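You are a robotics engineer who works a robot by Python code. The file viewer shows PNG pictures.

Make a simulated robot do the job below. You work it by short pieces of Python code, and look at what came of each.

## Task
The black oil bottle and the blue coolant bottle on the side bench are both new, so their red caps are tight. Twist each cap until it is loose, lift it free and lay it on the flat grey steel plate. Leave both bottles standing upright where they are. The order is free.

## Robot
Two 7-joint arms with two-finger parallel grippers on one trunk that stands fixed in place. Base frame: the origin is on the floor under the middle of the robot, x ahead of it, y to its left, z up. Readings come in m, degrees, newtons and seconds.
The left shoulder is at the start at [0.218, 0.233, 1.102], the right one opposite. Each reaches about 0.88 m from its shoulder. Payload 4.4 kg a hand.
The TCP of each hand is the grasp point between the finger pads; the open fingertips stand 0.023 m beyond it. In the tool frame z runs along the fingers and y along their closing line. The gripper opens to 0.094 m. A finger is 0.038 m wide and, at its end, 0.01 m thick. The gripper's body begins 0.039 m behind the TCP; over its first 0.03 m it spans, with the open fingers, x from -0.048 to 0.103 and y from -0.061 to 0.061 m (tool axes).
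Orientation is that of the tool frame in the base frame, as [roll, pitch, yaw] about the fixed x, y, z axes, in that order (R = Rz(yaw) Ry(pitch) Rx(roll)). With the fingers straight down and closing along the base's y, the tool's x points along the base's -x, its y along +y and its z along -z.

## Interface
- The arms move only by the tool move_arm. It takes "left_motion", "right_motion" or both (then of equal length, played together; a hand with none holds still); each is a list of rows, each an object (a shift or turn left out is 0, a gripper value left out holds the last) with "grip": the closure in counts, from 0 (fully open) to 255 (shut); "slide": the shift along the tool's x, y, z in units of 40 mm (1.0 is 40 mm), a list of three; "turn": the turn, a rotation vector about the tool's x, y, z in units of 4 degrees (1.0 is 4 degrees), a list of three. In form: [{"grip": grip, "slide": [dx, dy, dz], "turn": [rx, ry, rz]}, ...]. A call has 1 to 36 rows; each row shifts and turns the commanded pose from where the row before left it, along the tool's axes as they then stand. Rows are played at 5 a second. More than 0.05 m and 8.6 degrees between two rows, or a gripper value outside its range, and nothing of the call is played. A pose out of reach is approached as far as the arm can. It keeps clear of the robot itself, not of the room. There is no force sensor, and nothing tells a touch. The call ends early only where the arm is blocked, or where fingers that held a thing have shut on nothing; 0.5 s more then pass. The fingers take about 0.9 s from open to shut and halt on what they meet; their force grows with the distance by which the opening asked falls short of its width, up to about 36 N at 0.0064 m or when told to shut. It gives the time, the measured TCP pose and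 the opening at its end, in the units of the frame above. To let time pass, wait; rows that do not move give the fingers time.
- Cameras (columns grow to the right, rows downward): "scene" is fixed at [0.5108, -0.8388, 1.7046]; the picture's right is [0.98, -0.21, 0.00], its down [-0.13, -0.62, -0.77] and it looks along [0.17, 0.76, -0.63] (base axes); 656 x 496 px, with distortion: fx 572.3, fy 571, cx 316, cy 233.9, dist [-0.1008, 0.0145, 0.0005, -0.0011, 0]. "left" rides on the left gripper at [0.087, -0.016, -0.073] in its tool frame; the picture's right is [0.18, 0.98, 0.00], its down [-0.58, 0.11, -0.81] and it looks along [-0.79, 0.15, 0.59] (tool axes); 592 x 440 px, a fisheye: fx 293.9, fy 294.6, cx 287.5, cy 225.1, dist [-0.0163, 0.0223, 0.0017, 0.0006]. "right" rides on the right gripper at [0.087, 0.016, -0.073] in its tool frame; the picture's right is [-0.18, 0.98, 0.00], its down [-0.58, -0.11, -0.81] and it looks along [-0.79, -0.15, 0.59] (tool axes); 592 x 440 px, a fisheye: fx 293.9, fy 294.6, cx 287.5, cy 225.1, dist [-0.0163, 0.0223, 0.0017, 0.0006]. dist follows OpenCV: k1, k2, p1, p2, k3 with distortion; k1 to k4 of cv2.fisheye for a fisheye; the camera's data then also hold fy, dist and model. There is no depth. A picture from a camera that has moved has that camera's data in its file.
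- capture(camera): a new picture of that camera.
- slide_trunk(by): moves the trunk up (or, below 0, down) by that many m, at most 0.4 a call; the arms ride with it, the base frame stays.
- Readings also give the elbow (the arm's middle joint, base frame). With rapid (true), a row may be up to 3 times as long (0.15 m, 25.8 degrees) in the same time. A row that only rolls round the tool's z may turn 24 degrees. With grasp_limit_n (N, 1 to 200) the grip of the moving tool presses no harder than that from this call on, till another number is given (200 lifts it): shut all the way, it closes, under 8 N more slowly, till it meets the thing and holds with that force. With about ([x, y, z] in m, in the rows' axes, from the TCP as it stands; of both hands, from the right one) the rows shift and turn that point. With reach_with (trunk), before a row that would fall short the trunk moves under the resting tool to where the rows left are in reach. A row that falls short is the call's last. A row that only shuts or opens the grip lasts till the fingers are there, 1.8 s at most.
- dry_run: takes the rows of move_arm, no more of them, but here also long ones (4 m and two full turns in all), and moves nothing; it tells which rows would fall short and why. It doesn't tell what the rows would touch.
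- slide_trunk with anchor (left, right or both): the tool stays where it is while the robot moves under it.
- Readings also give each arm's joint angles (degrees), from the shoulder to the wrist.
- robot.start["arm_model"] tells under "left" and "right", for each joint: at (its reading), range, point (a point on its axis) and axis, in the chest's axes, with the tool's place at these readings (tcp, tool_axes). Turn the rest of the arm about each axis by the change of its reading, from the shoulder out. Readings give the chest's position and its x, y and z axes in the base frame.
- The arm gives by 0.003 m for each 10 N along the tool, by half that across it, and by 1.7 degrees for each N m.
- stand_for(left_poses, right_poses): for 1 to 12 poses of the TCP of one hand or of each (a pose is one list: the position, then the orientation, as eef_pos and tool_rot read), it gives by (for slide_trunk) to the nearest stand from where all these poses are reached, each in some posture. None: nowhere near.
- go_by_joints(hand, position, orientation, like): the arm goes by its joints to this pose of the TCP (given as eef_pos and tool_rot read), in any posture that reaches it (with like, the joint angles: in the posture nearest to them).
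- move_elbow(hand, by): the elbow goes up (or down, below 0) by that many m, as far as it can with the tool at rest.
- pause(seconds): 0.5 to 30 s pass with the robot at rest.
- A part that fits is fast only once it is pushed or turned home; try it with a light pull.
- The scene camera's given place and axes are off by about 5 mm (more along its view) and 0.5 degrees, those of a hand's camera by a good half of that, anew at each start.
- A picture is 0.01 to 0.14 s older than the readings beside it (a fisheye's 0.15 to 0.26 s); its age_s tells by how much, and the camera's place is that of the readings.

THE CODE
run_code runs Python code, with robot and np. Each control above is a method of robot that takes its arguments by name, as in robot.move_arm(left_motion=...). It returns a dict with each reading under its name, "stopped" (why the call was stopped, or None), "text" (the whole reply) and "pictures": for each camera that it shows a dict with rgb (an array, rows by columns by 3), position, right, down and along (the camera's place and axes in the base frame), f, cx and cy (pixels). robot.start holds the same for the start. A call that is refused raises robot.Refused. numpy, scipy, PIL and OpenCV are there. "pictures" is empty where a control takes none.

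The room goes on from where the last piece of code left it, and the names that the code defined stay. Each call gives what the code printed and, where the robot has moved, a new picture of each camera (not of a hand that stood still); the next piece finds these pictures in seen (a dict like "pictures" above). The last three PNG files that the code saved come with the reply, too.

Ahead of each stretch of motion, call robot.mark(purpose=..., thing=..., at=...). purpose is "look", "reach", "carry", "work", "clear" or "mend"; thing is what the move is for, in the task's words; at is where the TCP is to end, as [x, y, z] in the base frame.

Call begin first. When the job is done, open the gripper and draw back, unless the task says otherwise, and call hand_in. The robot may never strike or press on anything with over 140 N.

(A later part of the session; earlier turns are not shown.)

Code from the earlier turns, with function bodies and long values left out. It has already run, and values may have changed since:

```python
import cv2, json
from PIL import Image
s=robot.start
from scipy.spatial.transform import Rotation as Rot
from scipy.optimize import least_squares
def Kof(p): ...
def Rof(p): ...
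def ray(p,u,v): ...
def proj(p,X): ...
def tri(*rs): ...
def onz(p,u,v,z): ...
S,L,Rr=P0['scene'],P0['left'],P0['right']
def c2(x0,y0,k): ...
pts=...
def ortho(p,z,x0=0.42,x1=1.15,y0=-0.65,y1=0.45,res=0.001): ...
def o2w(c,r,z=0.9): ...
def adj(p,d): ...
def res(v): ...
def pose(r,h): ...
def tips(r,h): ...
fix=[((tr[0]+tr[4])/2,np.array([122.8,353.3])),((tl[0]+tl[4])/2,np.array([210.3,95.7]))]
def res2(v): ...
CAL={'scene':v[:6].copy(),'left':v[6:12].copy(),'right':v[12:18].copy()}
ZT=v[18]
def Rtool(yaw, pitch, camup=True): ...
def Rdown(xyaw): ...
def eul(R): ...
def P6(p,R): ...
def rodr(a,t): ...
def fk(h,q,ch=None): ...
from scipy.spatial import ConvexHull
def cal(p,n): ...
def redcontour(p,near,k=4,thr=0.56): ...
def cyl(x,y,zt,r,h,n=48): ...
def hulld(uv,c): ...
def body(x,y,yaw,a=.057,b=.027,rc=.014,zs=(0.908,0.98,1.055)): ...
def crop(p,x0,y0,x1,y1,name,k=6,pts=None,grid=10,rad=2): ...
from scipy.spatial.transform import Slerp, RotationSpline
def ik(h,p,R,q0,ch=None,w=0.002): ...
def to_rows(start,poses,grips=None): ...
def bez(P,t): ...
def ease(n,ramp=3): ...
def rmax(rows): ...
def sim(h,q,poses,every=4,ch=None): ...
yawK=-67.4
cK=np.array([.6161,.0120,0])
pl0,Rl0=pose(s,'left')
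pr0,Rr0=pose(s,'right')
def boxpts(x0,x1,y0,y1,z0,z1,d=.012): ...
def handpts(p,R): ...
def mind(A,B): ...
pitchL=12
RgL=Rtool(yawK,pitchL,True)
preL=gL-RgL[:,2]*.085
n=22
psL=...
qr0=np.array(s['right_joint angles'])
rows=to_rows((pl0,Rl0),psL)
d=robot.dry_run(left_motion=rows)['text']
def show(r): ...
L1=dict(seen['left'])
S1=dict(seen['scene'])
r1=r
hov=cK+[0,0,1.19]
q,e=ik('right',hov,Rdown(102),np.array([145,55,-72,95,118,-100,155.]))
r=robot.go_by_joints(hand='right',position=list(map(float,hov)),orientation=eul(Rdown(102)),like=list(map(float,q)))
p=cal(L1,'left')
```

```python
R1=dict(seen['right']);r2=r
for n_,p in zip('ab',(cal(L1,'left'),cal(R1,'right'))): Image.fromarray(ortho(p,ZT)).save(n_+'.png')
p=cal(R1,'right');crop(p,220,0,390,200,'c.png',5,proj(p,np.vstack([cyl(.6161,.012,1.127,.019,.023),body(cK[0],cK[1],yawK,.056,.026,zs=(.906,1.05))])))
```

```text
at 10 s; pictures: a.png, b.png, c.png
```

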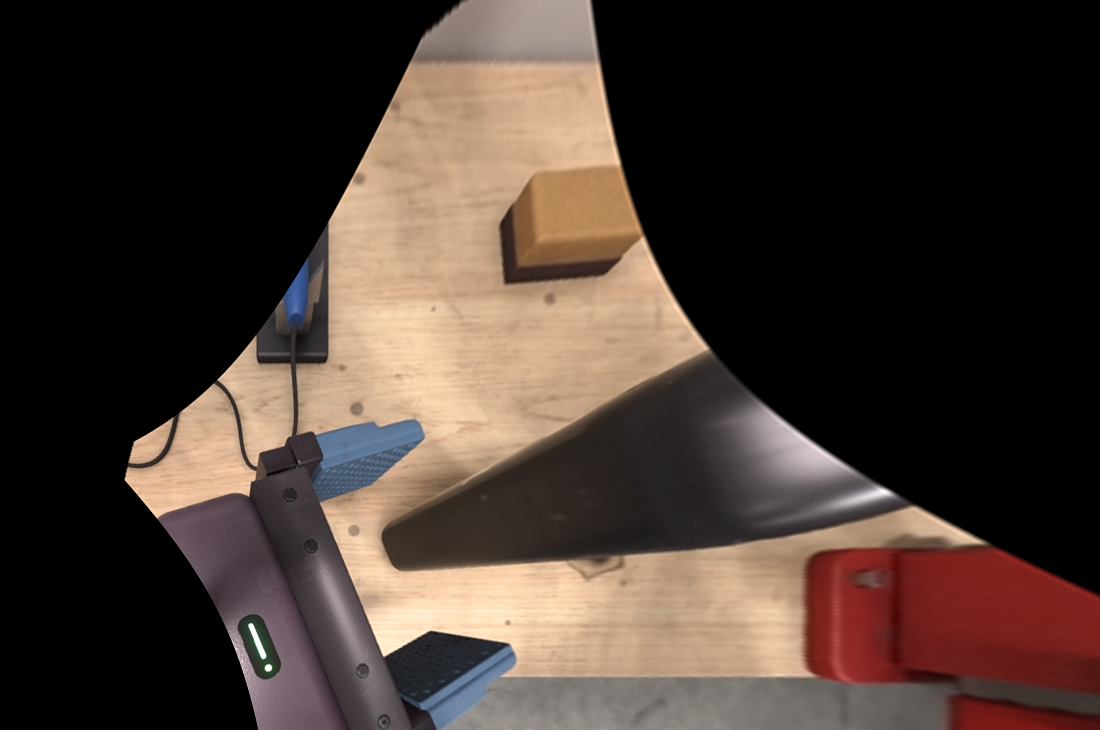

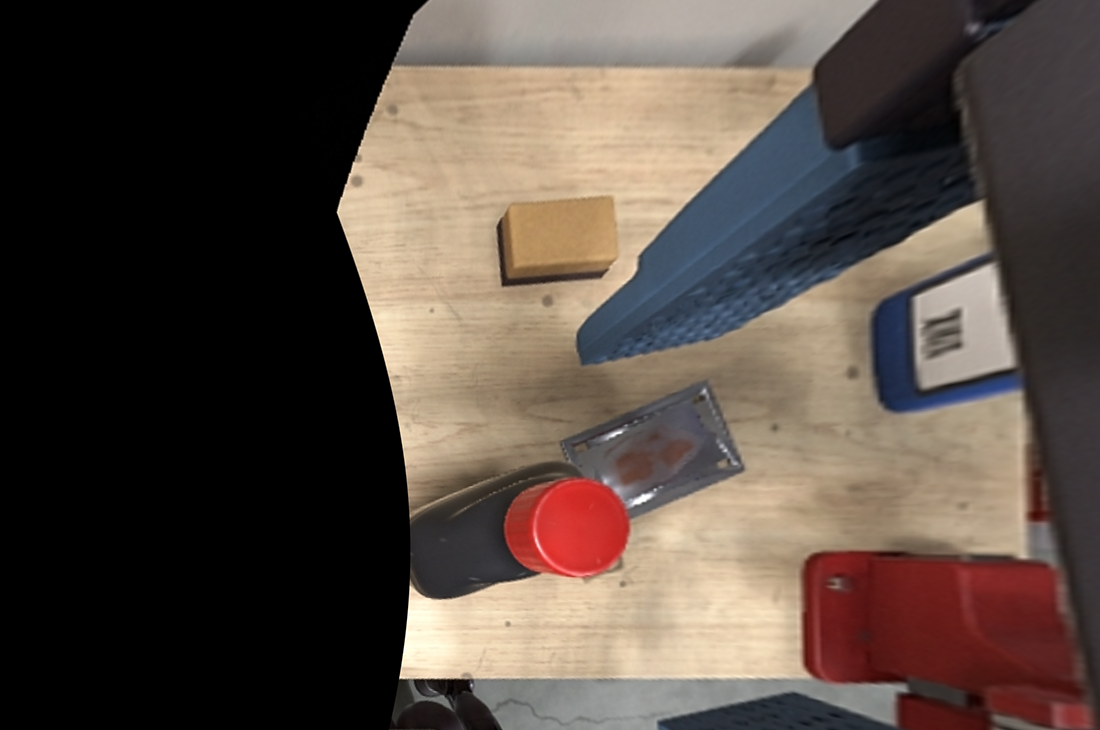

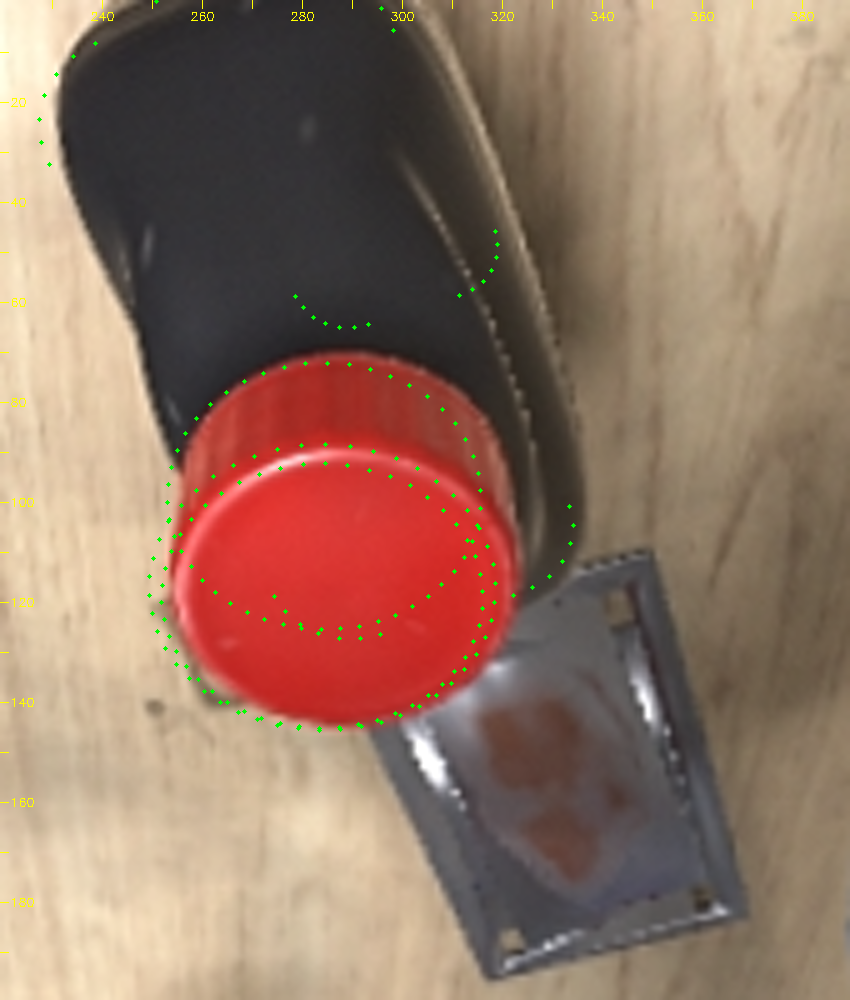

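```python
def blob(p,X,rad=0.012,res=0.0005):
    X=np.array(X,float)
    for it in range(4):
        g=np.arange(-rad*1.4,rad*1.4+1e-9,res);gx,gy=np.meshgrid(g,g)
        W=np.stack([X[0]+gx.ravel(),X[1]+gy.ravel(),np.full(gx.size,X[2])],1)
        uv=proj(p,W).astype(np.float32).reshape(gx.shape+(2,))
        im=cv2.remap(p['rgb'][...,0].astype(np.float32),uv[...,0],uv[...,1],cv2.INTER_CUBIC)
        rr=np.hypot(gx,gy);bg=np.median(im[(rr>rad*.9)&(rr<rad*1.3)])
        d=(bg-im)*(rr<rad*.85);w=np.clip(d-.45*d.max(),0,None)
        X[:2]+=[(w*gx).sum()/w.sum(),(w*gy).sum()/w.sum()]
    return proj(p,X)[0],X
V=[('scene',S),('left',L),('right',Rr),('left',L1),('right',R1)]
KN=[((358,181),[0,1,2]),((359,157),[0,1,2]),((356,409),[0,1,3]),((321,603),[0,1,2]),((240,639),[0,1]),((122,618),[0,1]),((776,428),[0,1,2,4]),((815,160),[0,1,2]),
((508,623),[0,2,3,4]),((958,369),[0,2]),((971,195),[0,2]),((393,109),[0,1,4]),((161,309),[0,1]),((548,300),[0,3,4]),((353,531),[1,3]),((432,310),[0,1,3,4]),((854,373),[1,2,4]),((625,585),[0,1,2,4]),((342,368),[0,1,3]),((963,506),[2,4]),((735,246),[1,2])]
OB=[];XK=[]
for (c_,r_),vs in KN:
    Xs=[]
    for vi in vs:
        uv,X=blob(cal(V[vi][1],V[vi][0]),o2w(c_,r_,ZT));OB.append((vi,len(XK),uv));Xs.append(X)
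    XK.append(np.mean(Xs,0)[:2]);print((c_,r_),((np.array(Xs)-np.mean(Xs,0))[:,:2]*1000).round(1).tolist())
def capedge(p,w,nr=60):
    # subpixel silhouette of the red cap, searched outward from its centre
    im=p['rgb'].astype(np.float32);red=im[...,0]-1.25*im[...,1]
    uv=proj(p,cyl(*w));c=uv.mean(0);e=ConvexHull(uv).equations;out=[]
    for t in np.linspace(0,2*np.pi,nr,endpoint=False):
        d=np.array([np.cos(t),np.sin(t)]);den=e[:,:2]@d;r0=np.min((-(e[:,:2]@c+e[:,2])/den)[den>1e-6])
        m=max(4,.25*r0);rs=np.arange(r0-m,r0+m,.1);q=(c+rs[:,None]*d).astype(np.float32)
        pr=cv2.remap(red,q[None,:,0],q[None,:,1],cv2.INTER_CUBIC)[0]
        g=-np.gradient(cv2.GaussianBlur(pr[None],(0,0),5)[0]);i=g.argmax()
        if 3<i<len(g)-4: out.append(q[i])
    return np.array(out)
w0=[.618,.012,1.127,.019,.024]
CE=[(vi,capedge(cal(V[vi][1],V[vi][0]),w0)) for vi in(0,1,2,4)]
names=['scene','left','right']
def cams_of(v):
    return [adj(p,v[6*names.index(n_):][:6]+(v[24+6*i:][:6] if n_!='scene' else 0)) for i,(n_,p) in enumerate(V)]
def resB(v):
    cs=cams_of(v);nv=24+6*len(V);X=v[nv:].reshape(-1,2)
    r=[(proj(cs[vi],[X[i,0],X[i,1],v[18]])[0]-uv)/0.3 for vi,i,uv in OB]
    r+=[hulld(proj(cs[vi],cyl(*v[19:24])),c)/1.2 for vi,c in CE]
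    r+=[(proj(cs[0],X_)[0]-uv)/0.7 for X_,uv in fix]
    r.append(v[:6]/np.array([.005,.005,.01,.009,.009,.009]));r.append(v[6:18]/np.tile([.003,.003,.004,.005,.005,.005],2))
    r.append(v[24:nv]/np.tile([.0004]*3+[.0012]*3,len(V)))
    return np.concatenate(r)
sol=least_squares(resB,np.r_[CAL['scene'],CAL['left'],CAL['right'],ZT,w0,np.zeros(6*len(V)),np.ravel(XK)],loss='soft_l1',x_scale=.001);v=sol.x
sd=np.sqrt(np.diag(np.linalg.inv(sol.jac.T@sol.jac)))
print(v[:18].reshape(3,6),v[18:24],sd[18:24],np.sqrt(np.mean(sol.fun**2)),np.abs(sol.fun).max())
```

```text
(358, 181) [[-0.2, 0.2], [0.6, -0.2], [-0.5, -0.0]]
(359, 157) [[-0.3, 0.3], [0.1, -0.3], [0.2, 0.1]]
(356, 409) [[-1.6, -0.7], [-1.4, -0.7], [3.0, 1.4]]
(321, 603) [[0.1, -0.2], [0.2, 0.0], [-0.3, 0.2]]
(240, 639) [[-0.2, -0.1], [0.2, 0.1]]
(122, 618) [[-0.3, 0.0], [0.3, -0.0]]
(776, 428) [[-0.7, -1.7], [-1.0, -1.0], [-1.1, -1.3], [2.8, 4.0]]
(815, 160) [[-0.2, -0.4], [0.4, -0.0], [-0.2, 0.5]]
(508, 623) [[-2.0, -1.5], [-1.8, -1.3], [2.5, 1.4], [1.3, 1.4]]
(958, 369) [[-1.4, -5.2], [1.4, 5.2]]
(971, 195) [[-2.8, 2.7], [2.8, -2.7]]
(393, 109) [[-1.7, -1.4], [-0.7, -1.8], [2.3, 3.2]]
(161, 309) [[-0.1, 0.4], [0.1, -0.4]]
(548, 300) [[-2.8, -2.2], [2.7, -0.1], [0.1, 2.4]]
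(353, 531) [[-1.7, -0.8], [1.7, 0.8]]
(432, 310) [[-4.5, 1.9], [7.8, -11.5], [-0.8, 3.9], [-2.5, 5.7]]
(854, 373) [[-1.0, -2.6], [-1.3, -1.9], [2.3, 4.4]]
(625, 585) [[-0.7, -1.3], [-0.9, -0.5], [-0.8, -1.0], [2.5, 2.7]]
(342, 368) [[-1.5, -0.5], [-1.5, -0.7], [3.0, 1.2]]
(963, 506) [[-2.3, -2.9], [2.3, 2.9]]
(735, 246) [[0.3, 0.0], [-0.3, -0.0]]
[[ 0.008   0.0047 -0.0033 -0.0103  0.0029 -0.0022]
 [-0.0001  0.0024 -0.0006  0.0019  0.0014 -0.0003]
 [ 0.0011 -0.0012  0.0017 -0.0041  0.0009  0.0011]] [0.9002 0.6179 0.0129 1.1271 0.0191 0.0221] [0.0009 0.0007 0.0006 0.0009 0.0001 0.0006] 1.5636176788053424 20.906470679700156
at 10 s; pictures: none, as the robot has not moved
```

```python
OB=[o for o in OB if not(o[1] in(9,10) and o[0]==0) and not(o[1]==15 and o[0]==3)]
sol=least_squares(resB,v,loss='soft_l1',x_scale=.001);v=sol.x
sd=np.sqrt(np.diag(np.linalg.inv(sol.jac.T@sol.jac)))
print(v[:18].reshape(3,6),v[18:24],sd[18:24],np.sqrt(np.mean(sol.fun**2)),np.abs(sol.fun).max())
CAL={n_:v[6*i:6*i+6].copy() for i,n_ in enumerate(names)};ZT=v[18];capK=v[19:24].copy()
S2,L2,R2,L12,R12=cams_of(v)
W={}
for k,t in pts.items():
    rs=[ray(L2,*t[1]),ray(R2,*t[2])]+([ray(S2,*t[0])] if k not in('lab_bl','lab_tl') else [])
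    W[k],e=tri(*rs);print(k,W[k],e)
for a_,b_ in(('lab_bl','lab_br'),('lab_tl','lab_tr')):
    d=W[b_]-W[a_];print(np.degrees(np.arctan2(d[1],d[0])),np.cross(d[:]/np.linalg.norm(d),capK[:3]-W[a_])[2])
cK=np.r_[capK[:2],0]
B=np.vstack([cyl(*capK),body(cK[0],cK[1],yawK,.056,.0258,zs=(.904,.95,1.0,1.04))])
crop(L12,190,0,410,240,'a.png',4,proj(L12,B));crop(R12,220,0,390,200,'b.png',5,proj(R12,B))
```

```text
[[ 0.008   0.0048 -0.0033 -0.0102  0.0028 -0.0025]
 [-0.0001  0.0023 -0.0006  0.0017  0.0018 -0.0008]
 [ 0.0011 -0.0012  0.0016 -0.0045  0.0012  0.0008]] [0.9003 0.6179 0.0129 1.1271 0.0191 0.0221] [0.0009 0.0007 0.0006 0.0009 0.0001 0.0006] 1.3152563214423407 20.758266061599123
stain1 [ 0.5696 -0.1388  0.8999] [0.0004, 0.0007, 0.0006]
stain2 [ 0.5824 -0.1742  0.9017] [0.0004, 0.0007, 0.0007]
knot [ 0.5653 -0.1758  0.9003] [0.0002, 0.0003, 0.0003]
pl1 [ 0.6171 -0.1504  0.9024] [0.0003, 0.0005, 0.0004]
pl2 [ 0.7088 -0.1113  0.9028] [0.0006, 0.0006, 0.0001]
pl3 [ 0.7707 -0.2577  0.9027] [0.0004, 0.0006, 0.0003]
pl4 [ 0.6799 -0.2966  0.9021] [0.0011, 0.0012, 0.0001]
captop [0.6184 0.013  1.1253] [0.0003, 0.0012, 0.0013]
lab_br [ 0.6106 -0.0381  0.9323] [0.0011, 0.0008, 0.0006]
lab_tr [ 0.6103 -0.0372  1.012 ] [0.001, 0.0009, 0.0012]
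lab_bl [0.5768 0.0424 0.9305] [0.0002, 0.0002]
lab_tl [0.5769 0.043  1.0107] [0.0003, 0.0003]
-67.23757749095209 0.026516831522485226
-67.40600492981535 0.026313792571587433
at 10 s; pictures: a.png, b.png
```

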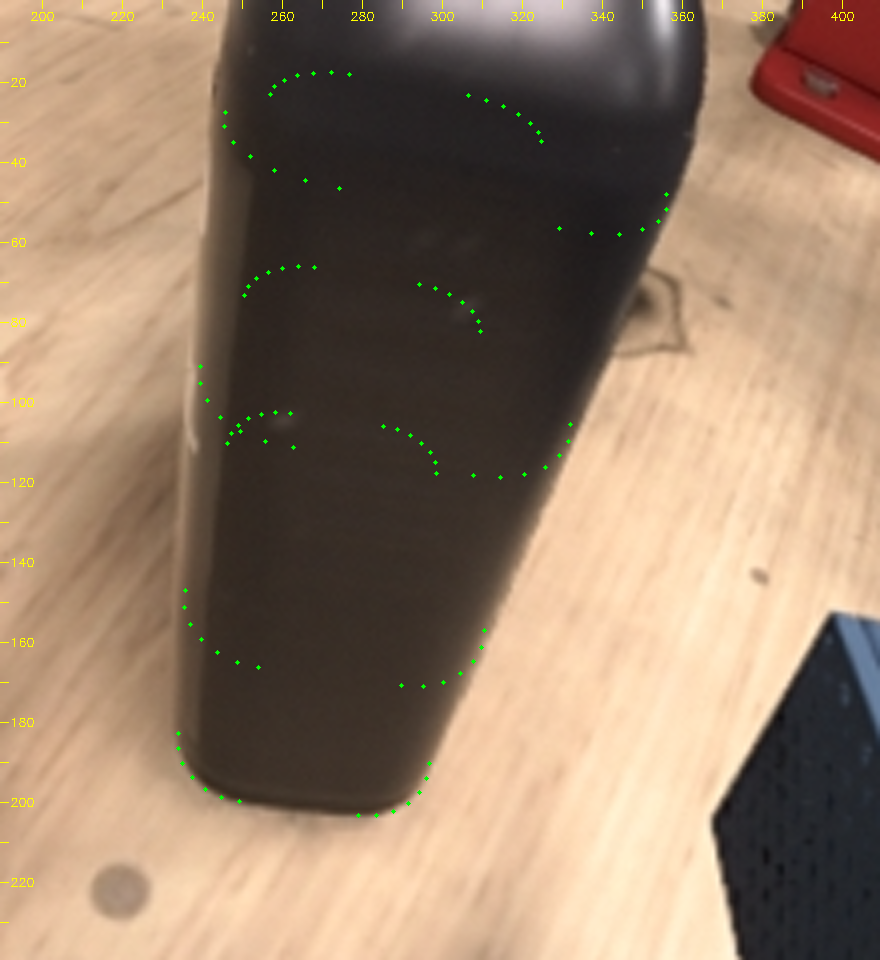

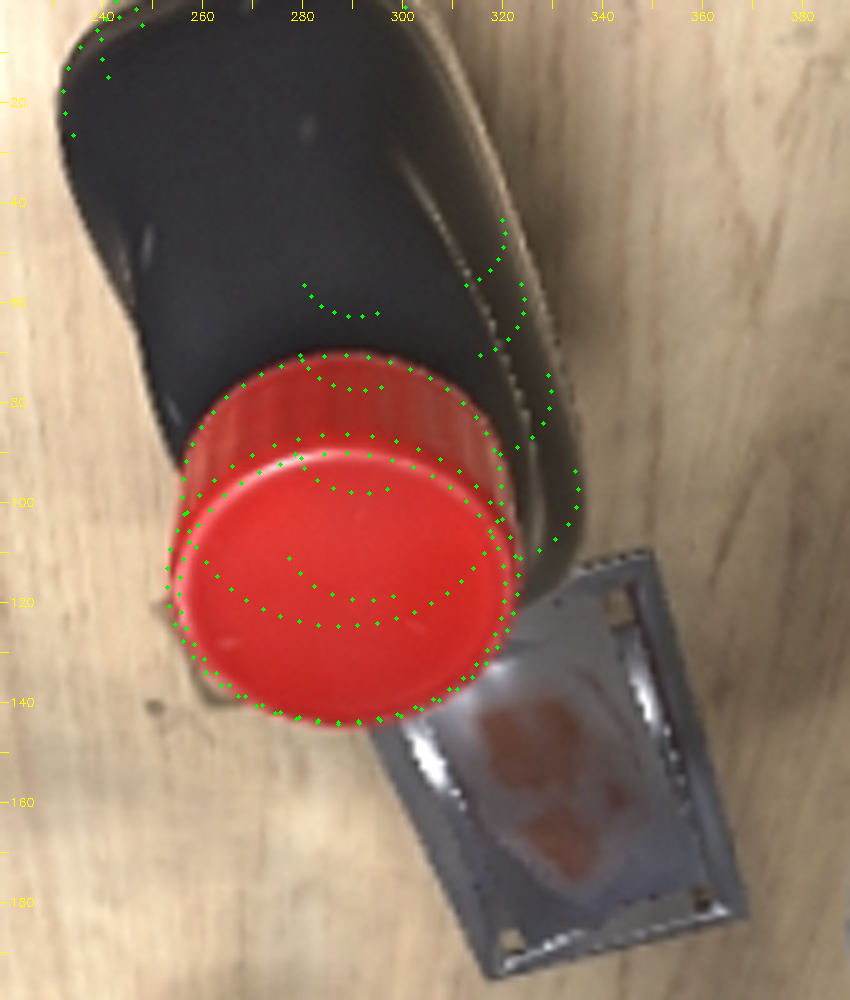

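```python
cK=np.array([.618,.013,0]);yawK=-67.3;uK=np.array([np.cos(np.radians(yawK)),np.sin(np.radians(yawK)),0])
gL=cK-uK*.028+[0,0,0.988];RgL=Rtool(yawK,pitchL,True)
gR=cK+[0,0,1.130];XY0=97;RgR=Rdown(XY0)
def line(a_,b_,n,ramp=2):
    sl=Slerp([0,1],Rot.from_matrix([a_[1],b_[1]]))
    return [(a_[0]+(b_[0]-a_[0])*t,sl(min(t,1)).as_matrix()) for t in ease(n,ramp)]
aL,aR=pose(r,'left'),pose(r,'right')
pL=line(aL,(gL,RgL),7);pR=line(aR,(gR,RgR),7)
rl=to_rows(aL,pL,[0,0,0,20,45,70,95])+[{'grip':95}]
rr=to_rows(aR,pR,[0,20,40,60,80,100,120])+[{'grip':255}]
d=robot.dry_run(left_motion=rl,right_motion=rr)['text'];print(d,rmax(rl),rmax(rr),mind(handpts(gL,RgL),handpts(gR,RgR)))
assert d.startswith('every')
robot.mark(purpose='reach',thing='black oil bottle and its red cap',at=list(map(float,gR)))
r=robot.move_arm(left_motion=rl,right_motion=rr);show(r);print(gL,gR)
```

```text
every row is in reach (np.float64(0.0171), np.float64(0.06)) (np.float64(0.012), np.float64(0.98)) 0.01
{'stopped': None, 'time': 12.5, 'left_eef_pos': [0.606, 0.0382, 0.9855], 'left_tool_rot': [179.7, -77.9, -66.9], 'left_gripper_width': 0.059, 'left_joint angles': [112.3, 77.5, -89.9, 134.8, -21.7, -16.4, -71.2], 'left_elbow': [0.4796, 0.5091, 1.1229], 'right_eef_pos': [0.6166, 0.0128, 1.1287], 'right_tool_rot': [180.0, 0.1, 97.2], 'right_gripper_width': 0.039, 'right_joint angles': [141.5, 50.2, -76.5, 101.2, 114.2, -95.3, 166.6], 'right_elbow': [0.5506, -0.3248, 1.2457], "left joints allow a turn about the tool's z of": [150.0, -360.0], "right joints allow a turn about the tool's z of": [10.0, -340.0], 'trunk travel left (down, up)': [-0.094, 0.294], 'chest position': [0.17, -0.0003, 1.0852], 'chest axes': [[0.842, 0.0, -0.5395], [0.0, 1.0, 0.0], [0.5395, 0.0, 0.842]]}
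[0.6072 0.0388 0.988 ] [0.618 0.013 1.13 ]
at 13 s; pictures: scene, right, left
```

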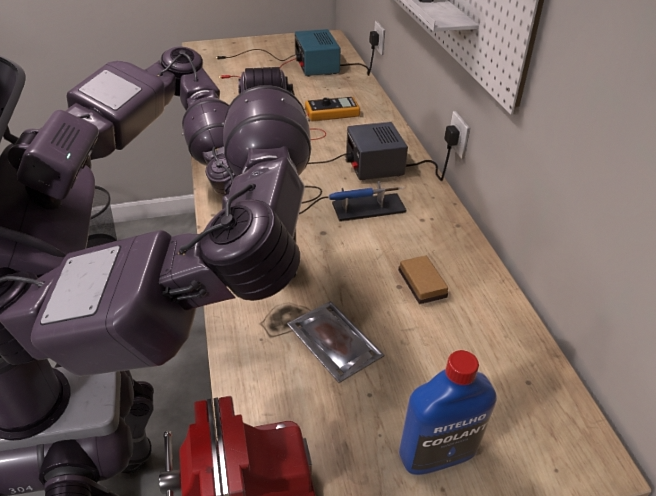

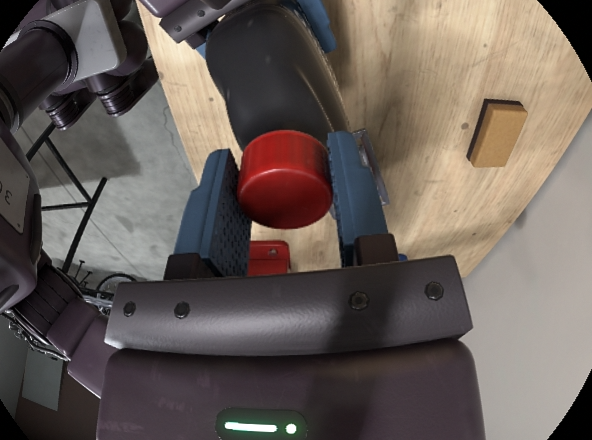

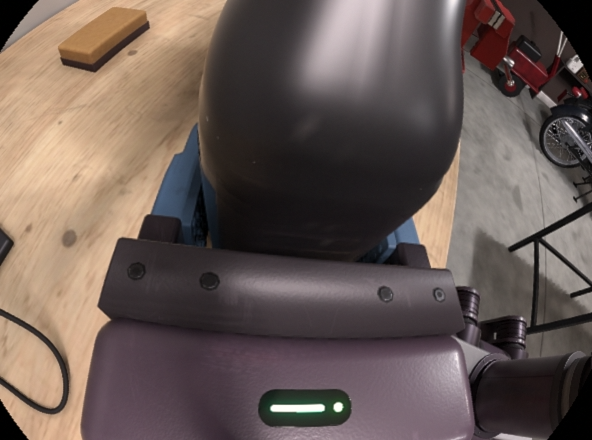

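```python
r3=r;Rg3=dict(seen['right']);Lg3=dict(seen['left'])
def capfit(p,w0,fixz=False,h=.0225):
    c=capedge(p,w0)
    if fixz: f=least_squares(lambda w:hulld(proj(p,cyl(w[0],w[1],w0[2],.0191,h)),c),w0[:2],loss='soft_l1',x_scale=.001,f_scale=.5)
    else: f=least_squares(lambda w:hulld(proj(p,cyl(*w,.0191,h)),c),w0[:3],loss='soft_l1',x_scale=.001,f_scale=.5)
    return f.x,round(float(np.median(np.abs(f.fun))),2)
p=cal(Rg3,'right');print(capfit(p,capK),capfit(p,capK,True))
x,_=capfit(p,capK)
pp,RR=pose(r,'right');print('cap top in tool',RR.T@(x-pp))
crop(p,160,0,410,260,'a.png',4,proj(p,cyl(*x,.0191,.0225)))
```

```text
(array([0.6182, 0.0129, 1.1264]), 0.31) (array([0.6182, 0.0137]), 0.47)
cap top in tool [-0.0001  0.0016  0.0023]
at 13 s; pictures: a.png
```

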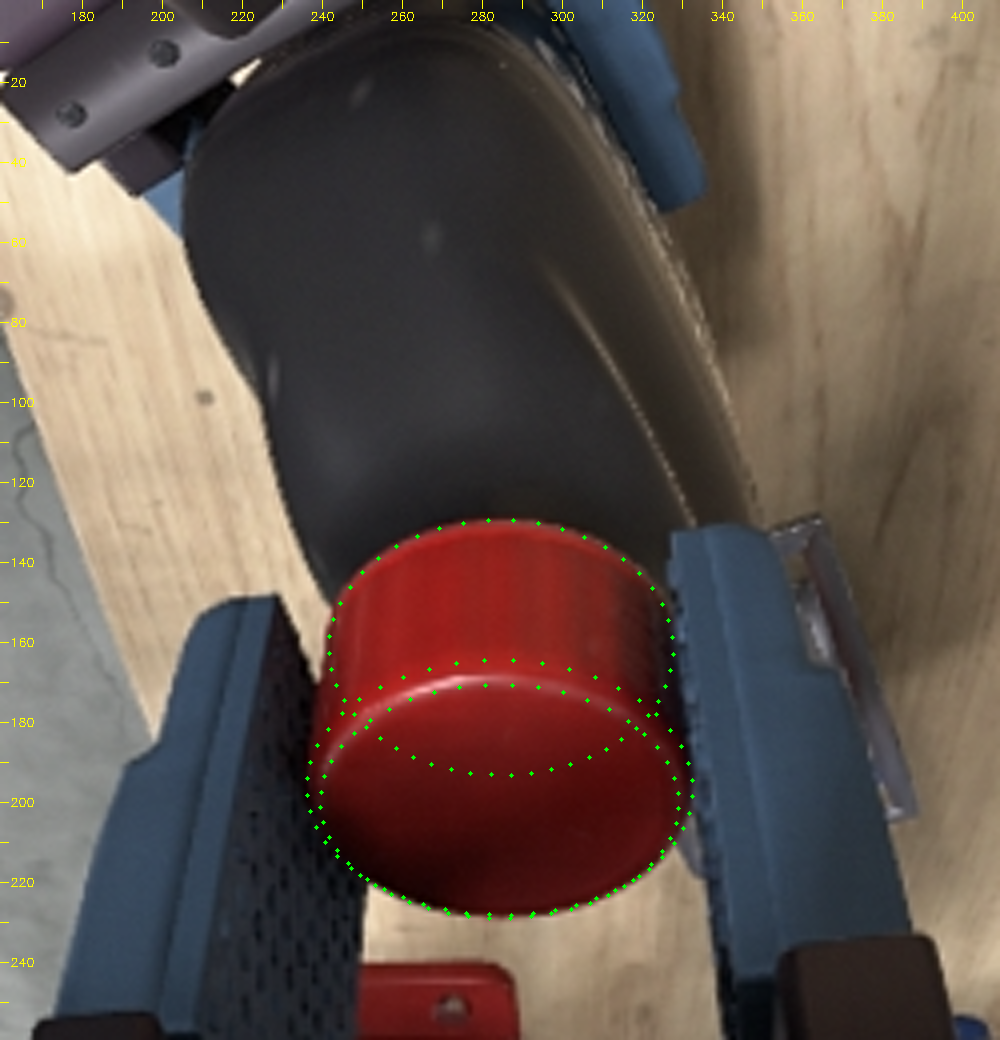

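```python
for pic,rd,uv in((Rg3,r3,((228.9,148.3),(327.7,132.3))),(R1,r2,((171.3,161.3),(395.8,126.7)))):
    p=cal(pic,'right');pp,RR=pose(rd,'right')
    for u in uv:
        o,d=ray(p,*u);o=RR.T@(o-pp);d=RR.T@d;print((o+d*(0.023-o[2])/d[2]),rd['right_gripper_width']/2)
rr=[{'slide':[0,0,.0045/.04]}]*2+[{'turn':[0,0,-a_/4]} for a_ in(3,5,6,6)]
robot.mark(purpose='work',thing='red cap of the black oil bottle',at=list(map(float,r['right_eef_pos'])))
r=robot.move_arm(right_motion=rr);show(r)
```

```text
[ 0.0154 -0.0192  0.023 ] 0.0195
[0.0159 0.022  0.023 ] 0.0195
[ 0.016 -0.049  0.023] 0.04715
[0.0167 0.048  0.023 ] 0.04715
{'stopped': None, 'time': 14.3, 'left_eef_pos': [0.6056, 0.0382, 0.9865], 'left_tool_rot': [-179.9, -77.9, -66.5], 'left_gripper_width': 0.0599, 'left_joint angles': [112.7, 77.5, -90.4, 135.2, -21.3, -17.6, -71.5], 'left_elbow': [0.4775, 0.5104, 1.1252], 'right_eef_pos': [0.6178, 0.0138, 1.1298], 'right_tool_rot': [-179.9, 0.1, 116.0], 'right_gripper_width': 0.039, 'right_joint angles': [140.5, 49.7, -74.9, 101.0, 113.4, -96.4, 148.2], 'right_elbow': [0.5576, -0.325, 1.2427], "right joints allow a turn about the tool's z of": [30.0, -320.0], 'trunk travel left (down, up)': [-0.094, 0.294], 'chest position': [0.1693, -0.0001, 1.0851], 'chest axes': [[0.8413, 0.0, -0.5405], [0.0, 1.0, 0.0], [0.5405, 0.0, 0.8413]]}
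at 14 s; pictures: scene, right
```

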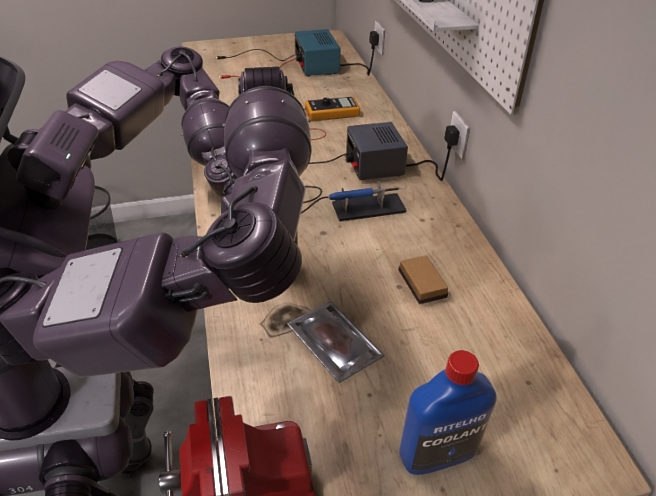

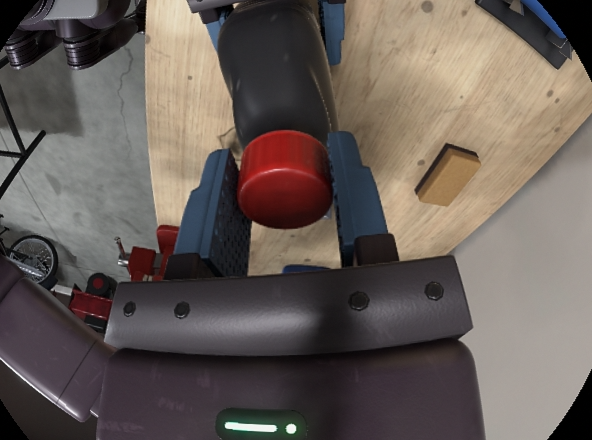

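```python
r4=r;Rg4=dict(seen['right']);Lg4=robot.capture(camera='left')['pictures']['left']
Image.fromarray(np.hstack([Lg3['rgb'],Lg4['rgb']])).save('a.png')
ims=[ortho(cal(p,'right'),1.04,.52,.72,-.08,.12,.0003) for p in(Rg3,Rg4)]
Image.fromarray(np.hstack(ims)).save('b.png')
Image.fromarray(np.hstack([crop(p,215,110,355,240,None,5) for p in(Rg3,Rg4)])).save('c.png')
```

```text
at 14 s; pictures: a.png, b.png, c.png
```

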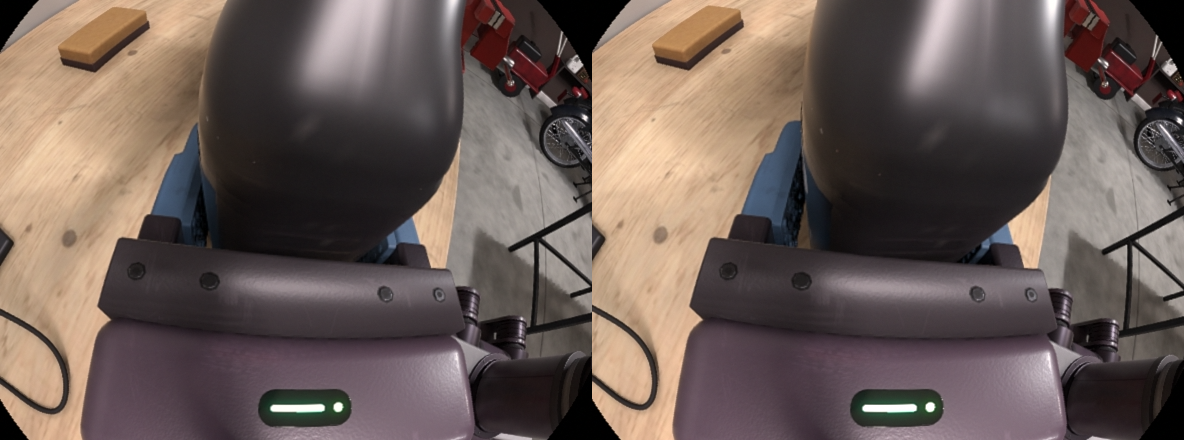

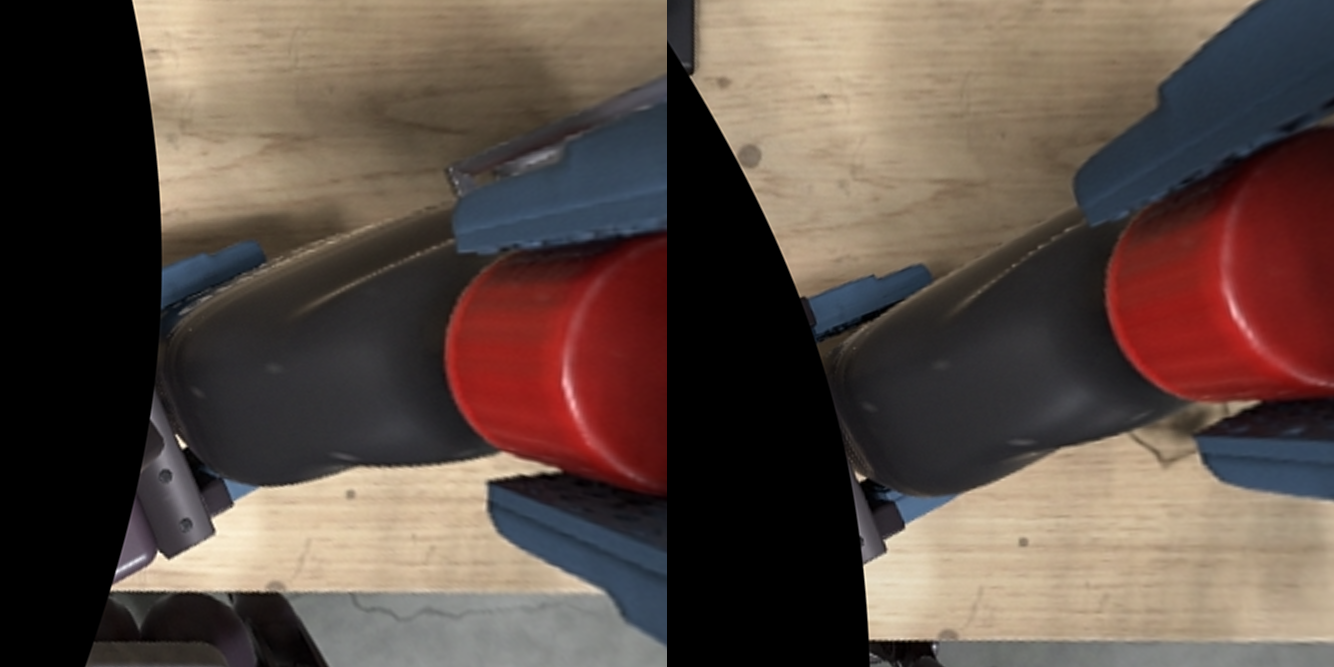

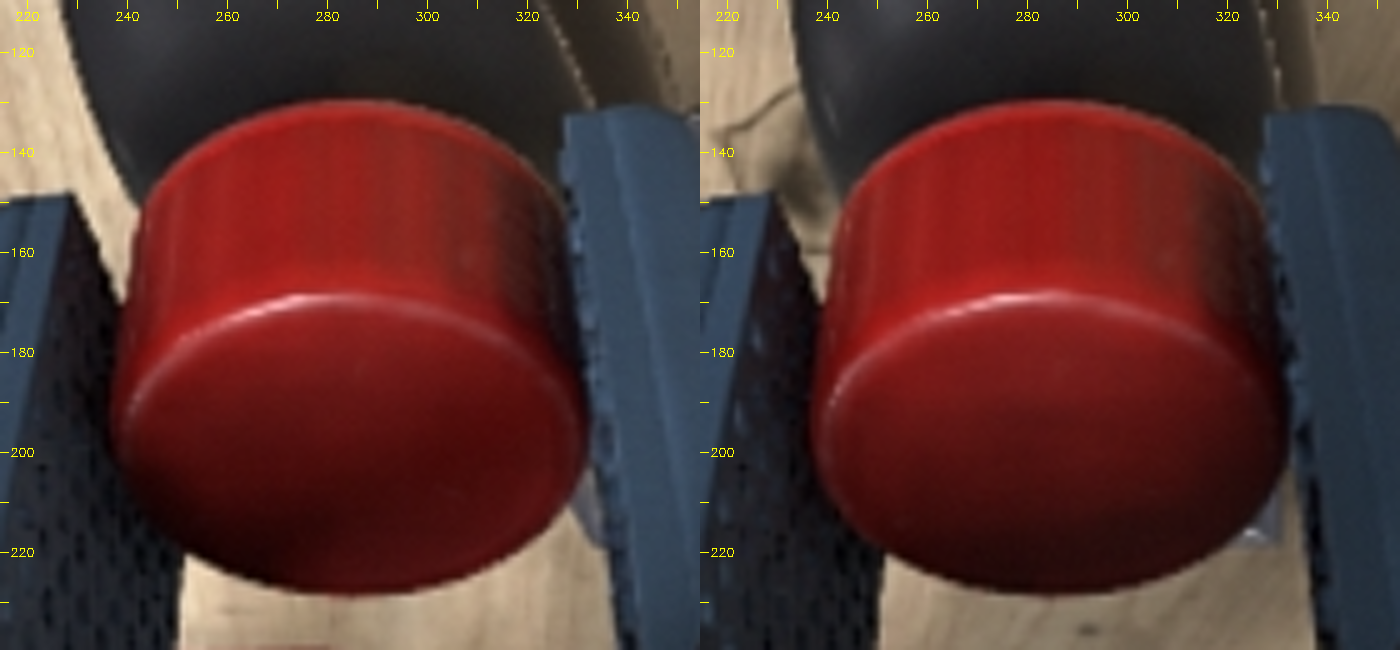

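```python
turns=[8,14]+[20]*13+[12,6]
rr=[{'slide':[0,0,-.005/.04]},{'slide':[0,0,-.005/.04]},{}]+[{'turn':[0,0,-a_/4],'slide':[0,0,-a_/360*.003/.04]} for a_ in turns]
rl=[{'grip':130},{'grip':255},{'grip':255}]+[{}]*len(turns)
print(sum(turns),robot.dry_run(left_motion=rl,right_motion=rr)['text'])
robot.mark(purpose='work',thing='red cap of the black oil bottle',at=[.617,.013,1.132])
try:
    r=robot.move_arm(left_motion=rl,right_motion=rr)
except robot.Refused as e:
    print('refused',e)
    rr=[{'slide':[0,0,-.0055/.04]}]*2+[{}]+[{'turn':[0,0,-a_/4]} for a_ in turns]
    r=robot.move_arm(left_motion=rl,right_motion=rr)
show(r)
```

```text
300 every row is in reach
{'stopped': None, 'time': 19.3, 'left_eef_pos': [0.6067, 0.0386, 0.986], 'left_tool_rot': [179.7, -78.0, -67.1], 'left_gripper_width': 0.0582, 'left_joint angles': [112.5, 77.7, -89.8, 135.0, -21.7, -16.6, -71.3], 'left_elbow': [0.4779, 0.5077, 1.1262], 'right_eef_pos': [0.6172, 0.0138, 1.1335], 'right_tool_rot': [179.8, 0.2, 57.0], 'right_gripper_width': 0.039, 'right_joint angles': [135.1, 48.0, -66.4, 100.9, 109.7, -102.5, -150.5], 'right_elbow': [0.566, -0.3187, 1.2121], "left joints allow a turn about the tool's z of": [150.0, -360.0], "right joints allow a turn about the tool's z of": [340.0, -20.0], 'trunk travel left (down, up)': [-0.094, 0.294], 'chest position': [0.1708, -0.0008, 1.0847], 'chest axes': [[0.8396, 0.0, -0.5431], [0.0, 1.0, 0.0], [0.5431, 0.0, 0.8396]]}
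at 19 s; pictures: scene, right
```

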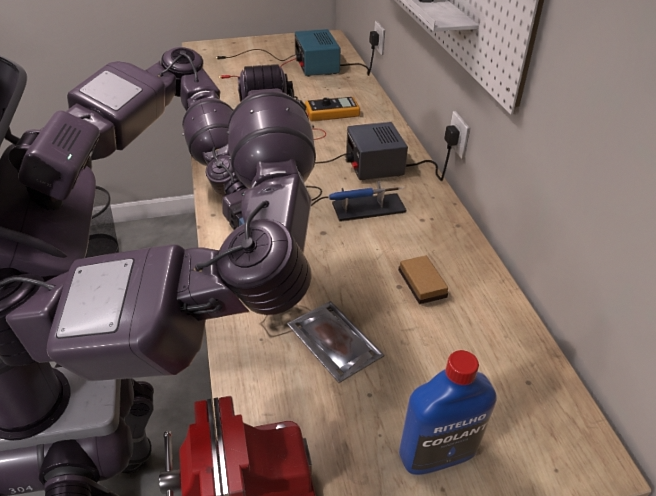

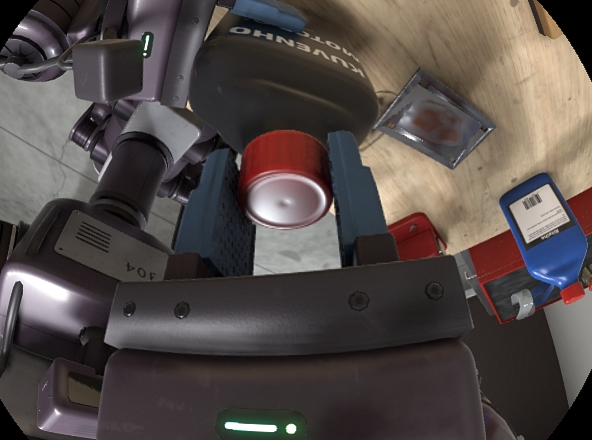

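```python
r5=r;Rg5=dict(seen['right']);Lg5=robot.capture(camera='left')['pictures']['left']
rr=[{'turn':[0,0,-2],'slide':[0,0,-.001/.04]},{'turn':[0,0,-2],'slide':[0,0,-.002/.04]},{'slide':[0,0,-.005/.04]}]
robot.mark(purpose='work',thing='red cap of the black oil bottle',at=[.617,.013,1.140])
r=robot.move_arm(right_motion=rr);show(r)
Lg6=robot.capture(camera='left')['pictures']['left']
Image.fromarray(np.vstack([np.hstack([Lg3['rgb'],Lg4['rgb']]),np.hstack([Lg5['rgb'],Lg6['rgb']])])).save('a.png')
```

```text
{'stopped': None, 'time': 20.3, 'left_eef_pos': [0.607, 0.0388, 0.9865], 'left_tool_rot': [179.7, -77.9, -67.1], 'left_gripper_width': 0.0582, 'left_joint angles': [112.6, 77.7, -89.9, 134.9, -21.6, -16.6, -71.3], 'left_elbow': [0.4774, 0.507, 1.1279], 'right_eef_pos': [0.6169, 0.0135, 1.1414], 'right_tool_rot': [179.7, 0.2, 73.3], 'right_gripper_width': 0.0401, 'right_joint angles': [134.9, 47.3, -64.7, 100.0, 109.6, -104.2, -166.4], 'right_elbow': [0.5682, -0.3156, 1.2103], "right joints allow a turn about the tool's z of": [350.0, 0.0], 'trunk travel left (down, up)': [-0.094, 0.294], 'chest position': [0.1707, -0.0007, 1.0848], 'chest axes': [[0.8398, -0.0001, -0.5429], [0.0, 1.0, -0.0001], [0.5429, 0.0001, 0.8398]]}
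at 20 s; pictures: scene, right, a.png
```

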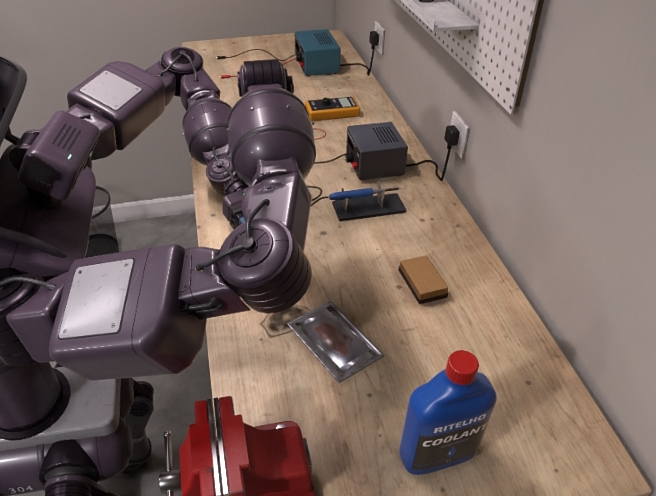

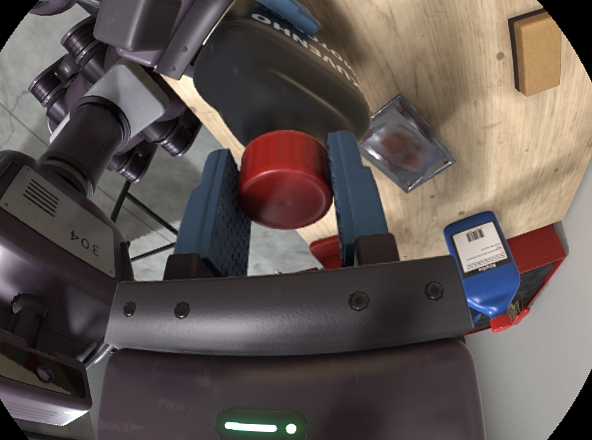

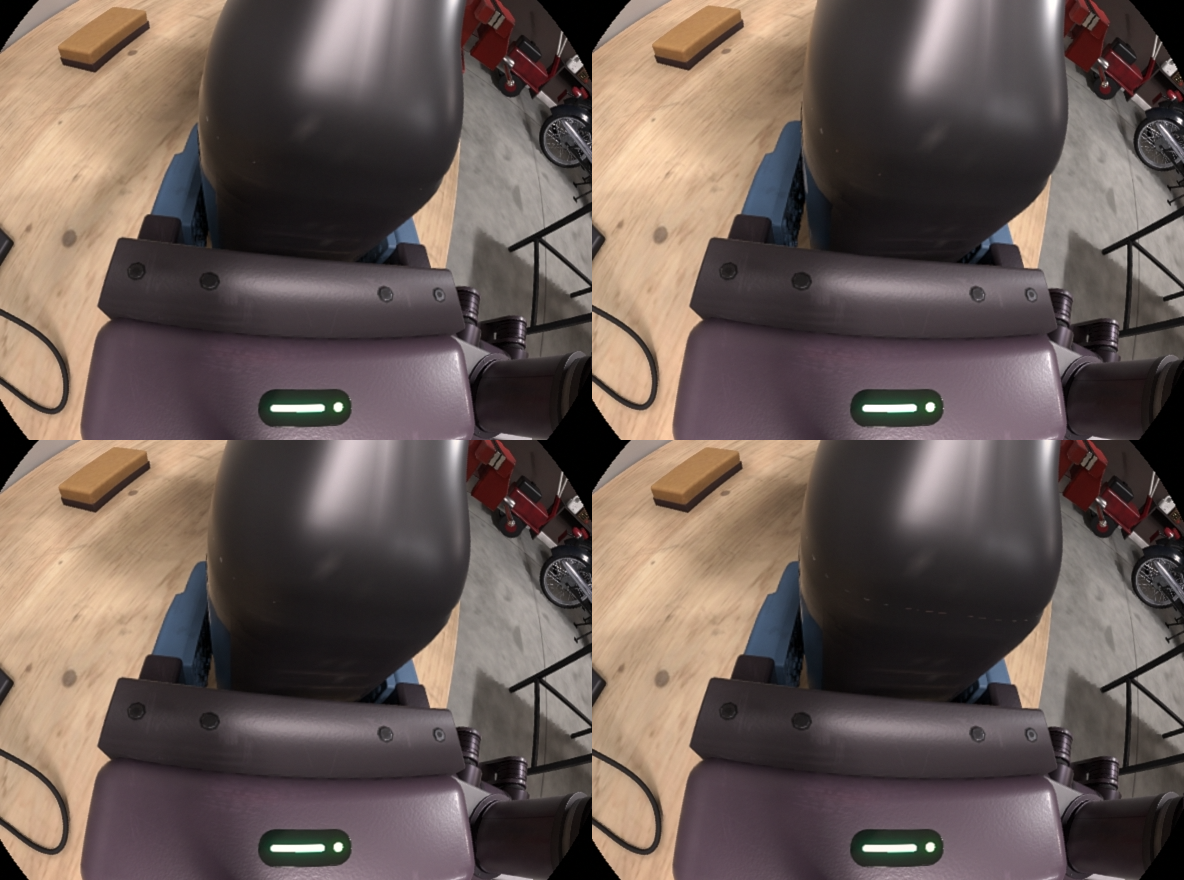

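```python
r6=r;Rg6=dict(seen['right']);S6=dict(seen['scene'])
def chof(r): return (np.array(r['chest position']),np.array(r['chest axes']).T)
def skel(h,r,p,rad=(0.04,0.06)):
    t,R,P,A=fk(h,r[h+'_joint angles'],chof(r));o=[]
    ax=A[4]*np.sign(A[4]@(P[3]-P[5]))
    for d,ax_ in [(d,ax) for d in np.arange(0,.36,.03)]+[(d,R[:,2]) for d in np.arange(0.03,.16,.03)]:
        c=P[5]+ax_*d;n_=np.cross(ax_,c-p['position']);n_/=np.linalg.norm(n_)
        o+=[c]+[c+sg*x*n_ for x in rad for sg in(1,-1)]
    return np.array(o)
p=cal(S1,'scene');crop(p,90,25,290,235,'a.png',5,proj(p,skel('left',r1,p)))
p=cal(S6,'scene');crop(p,150,50,350,330,'b.png',4,proj(p,skel('right',r6,p)))
p5=cal(Rg5,'right');crop(p5,470,160,592,320,'c.png',6)
```

```text
at 20 s; pictures: a.png, b.png, c.png
```

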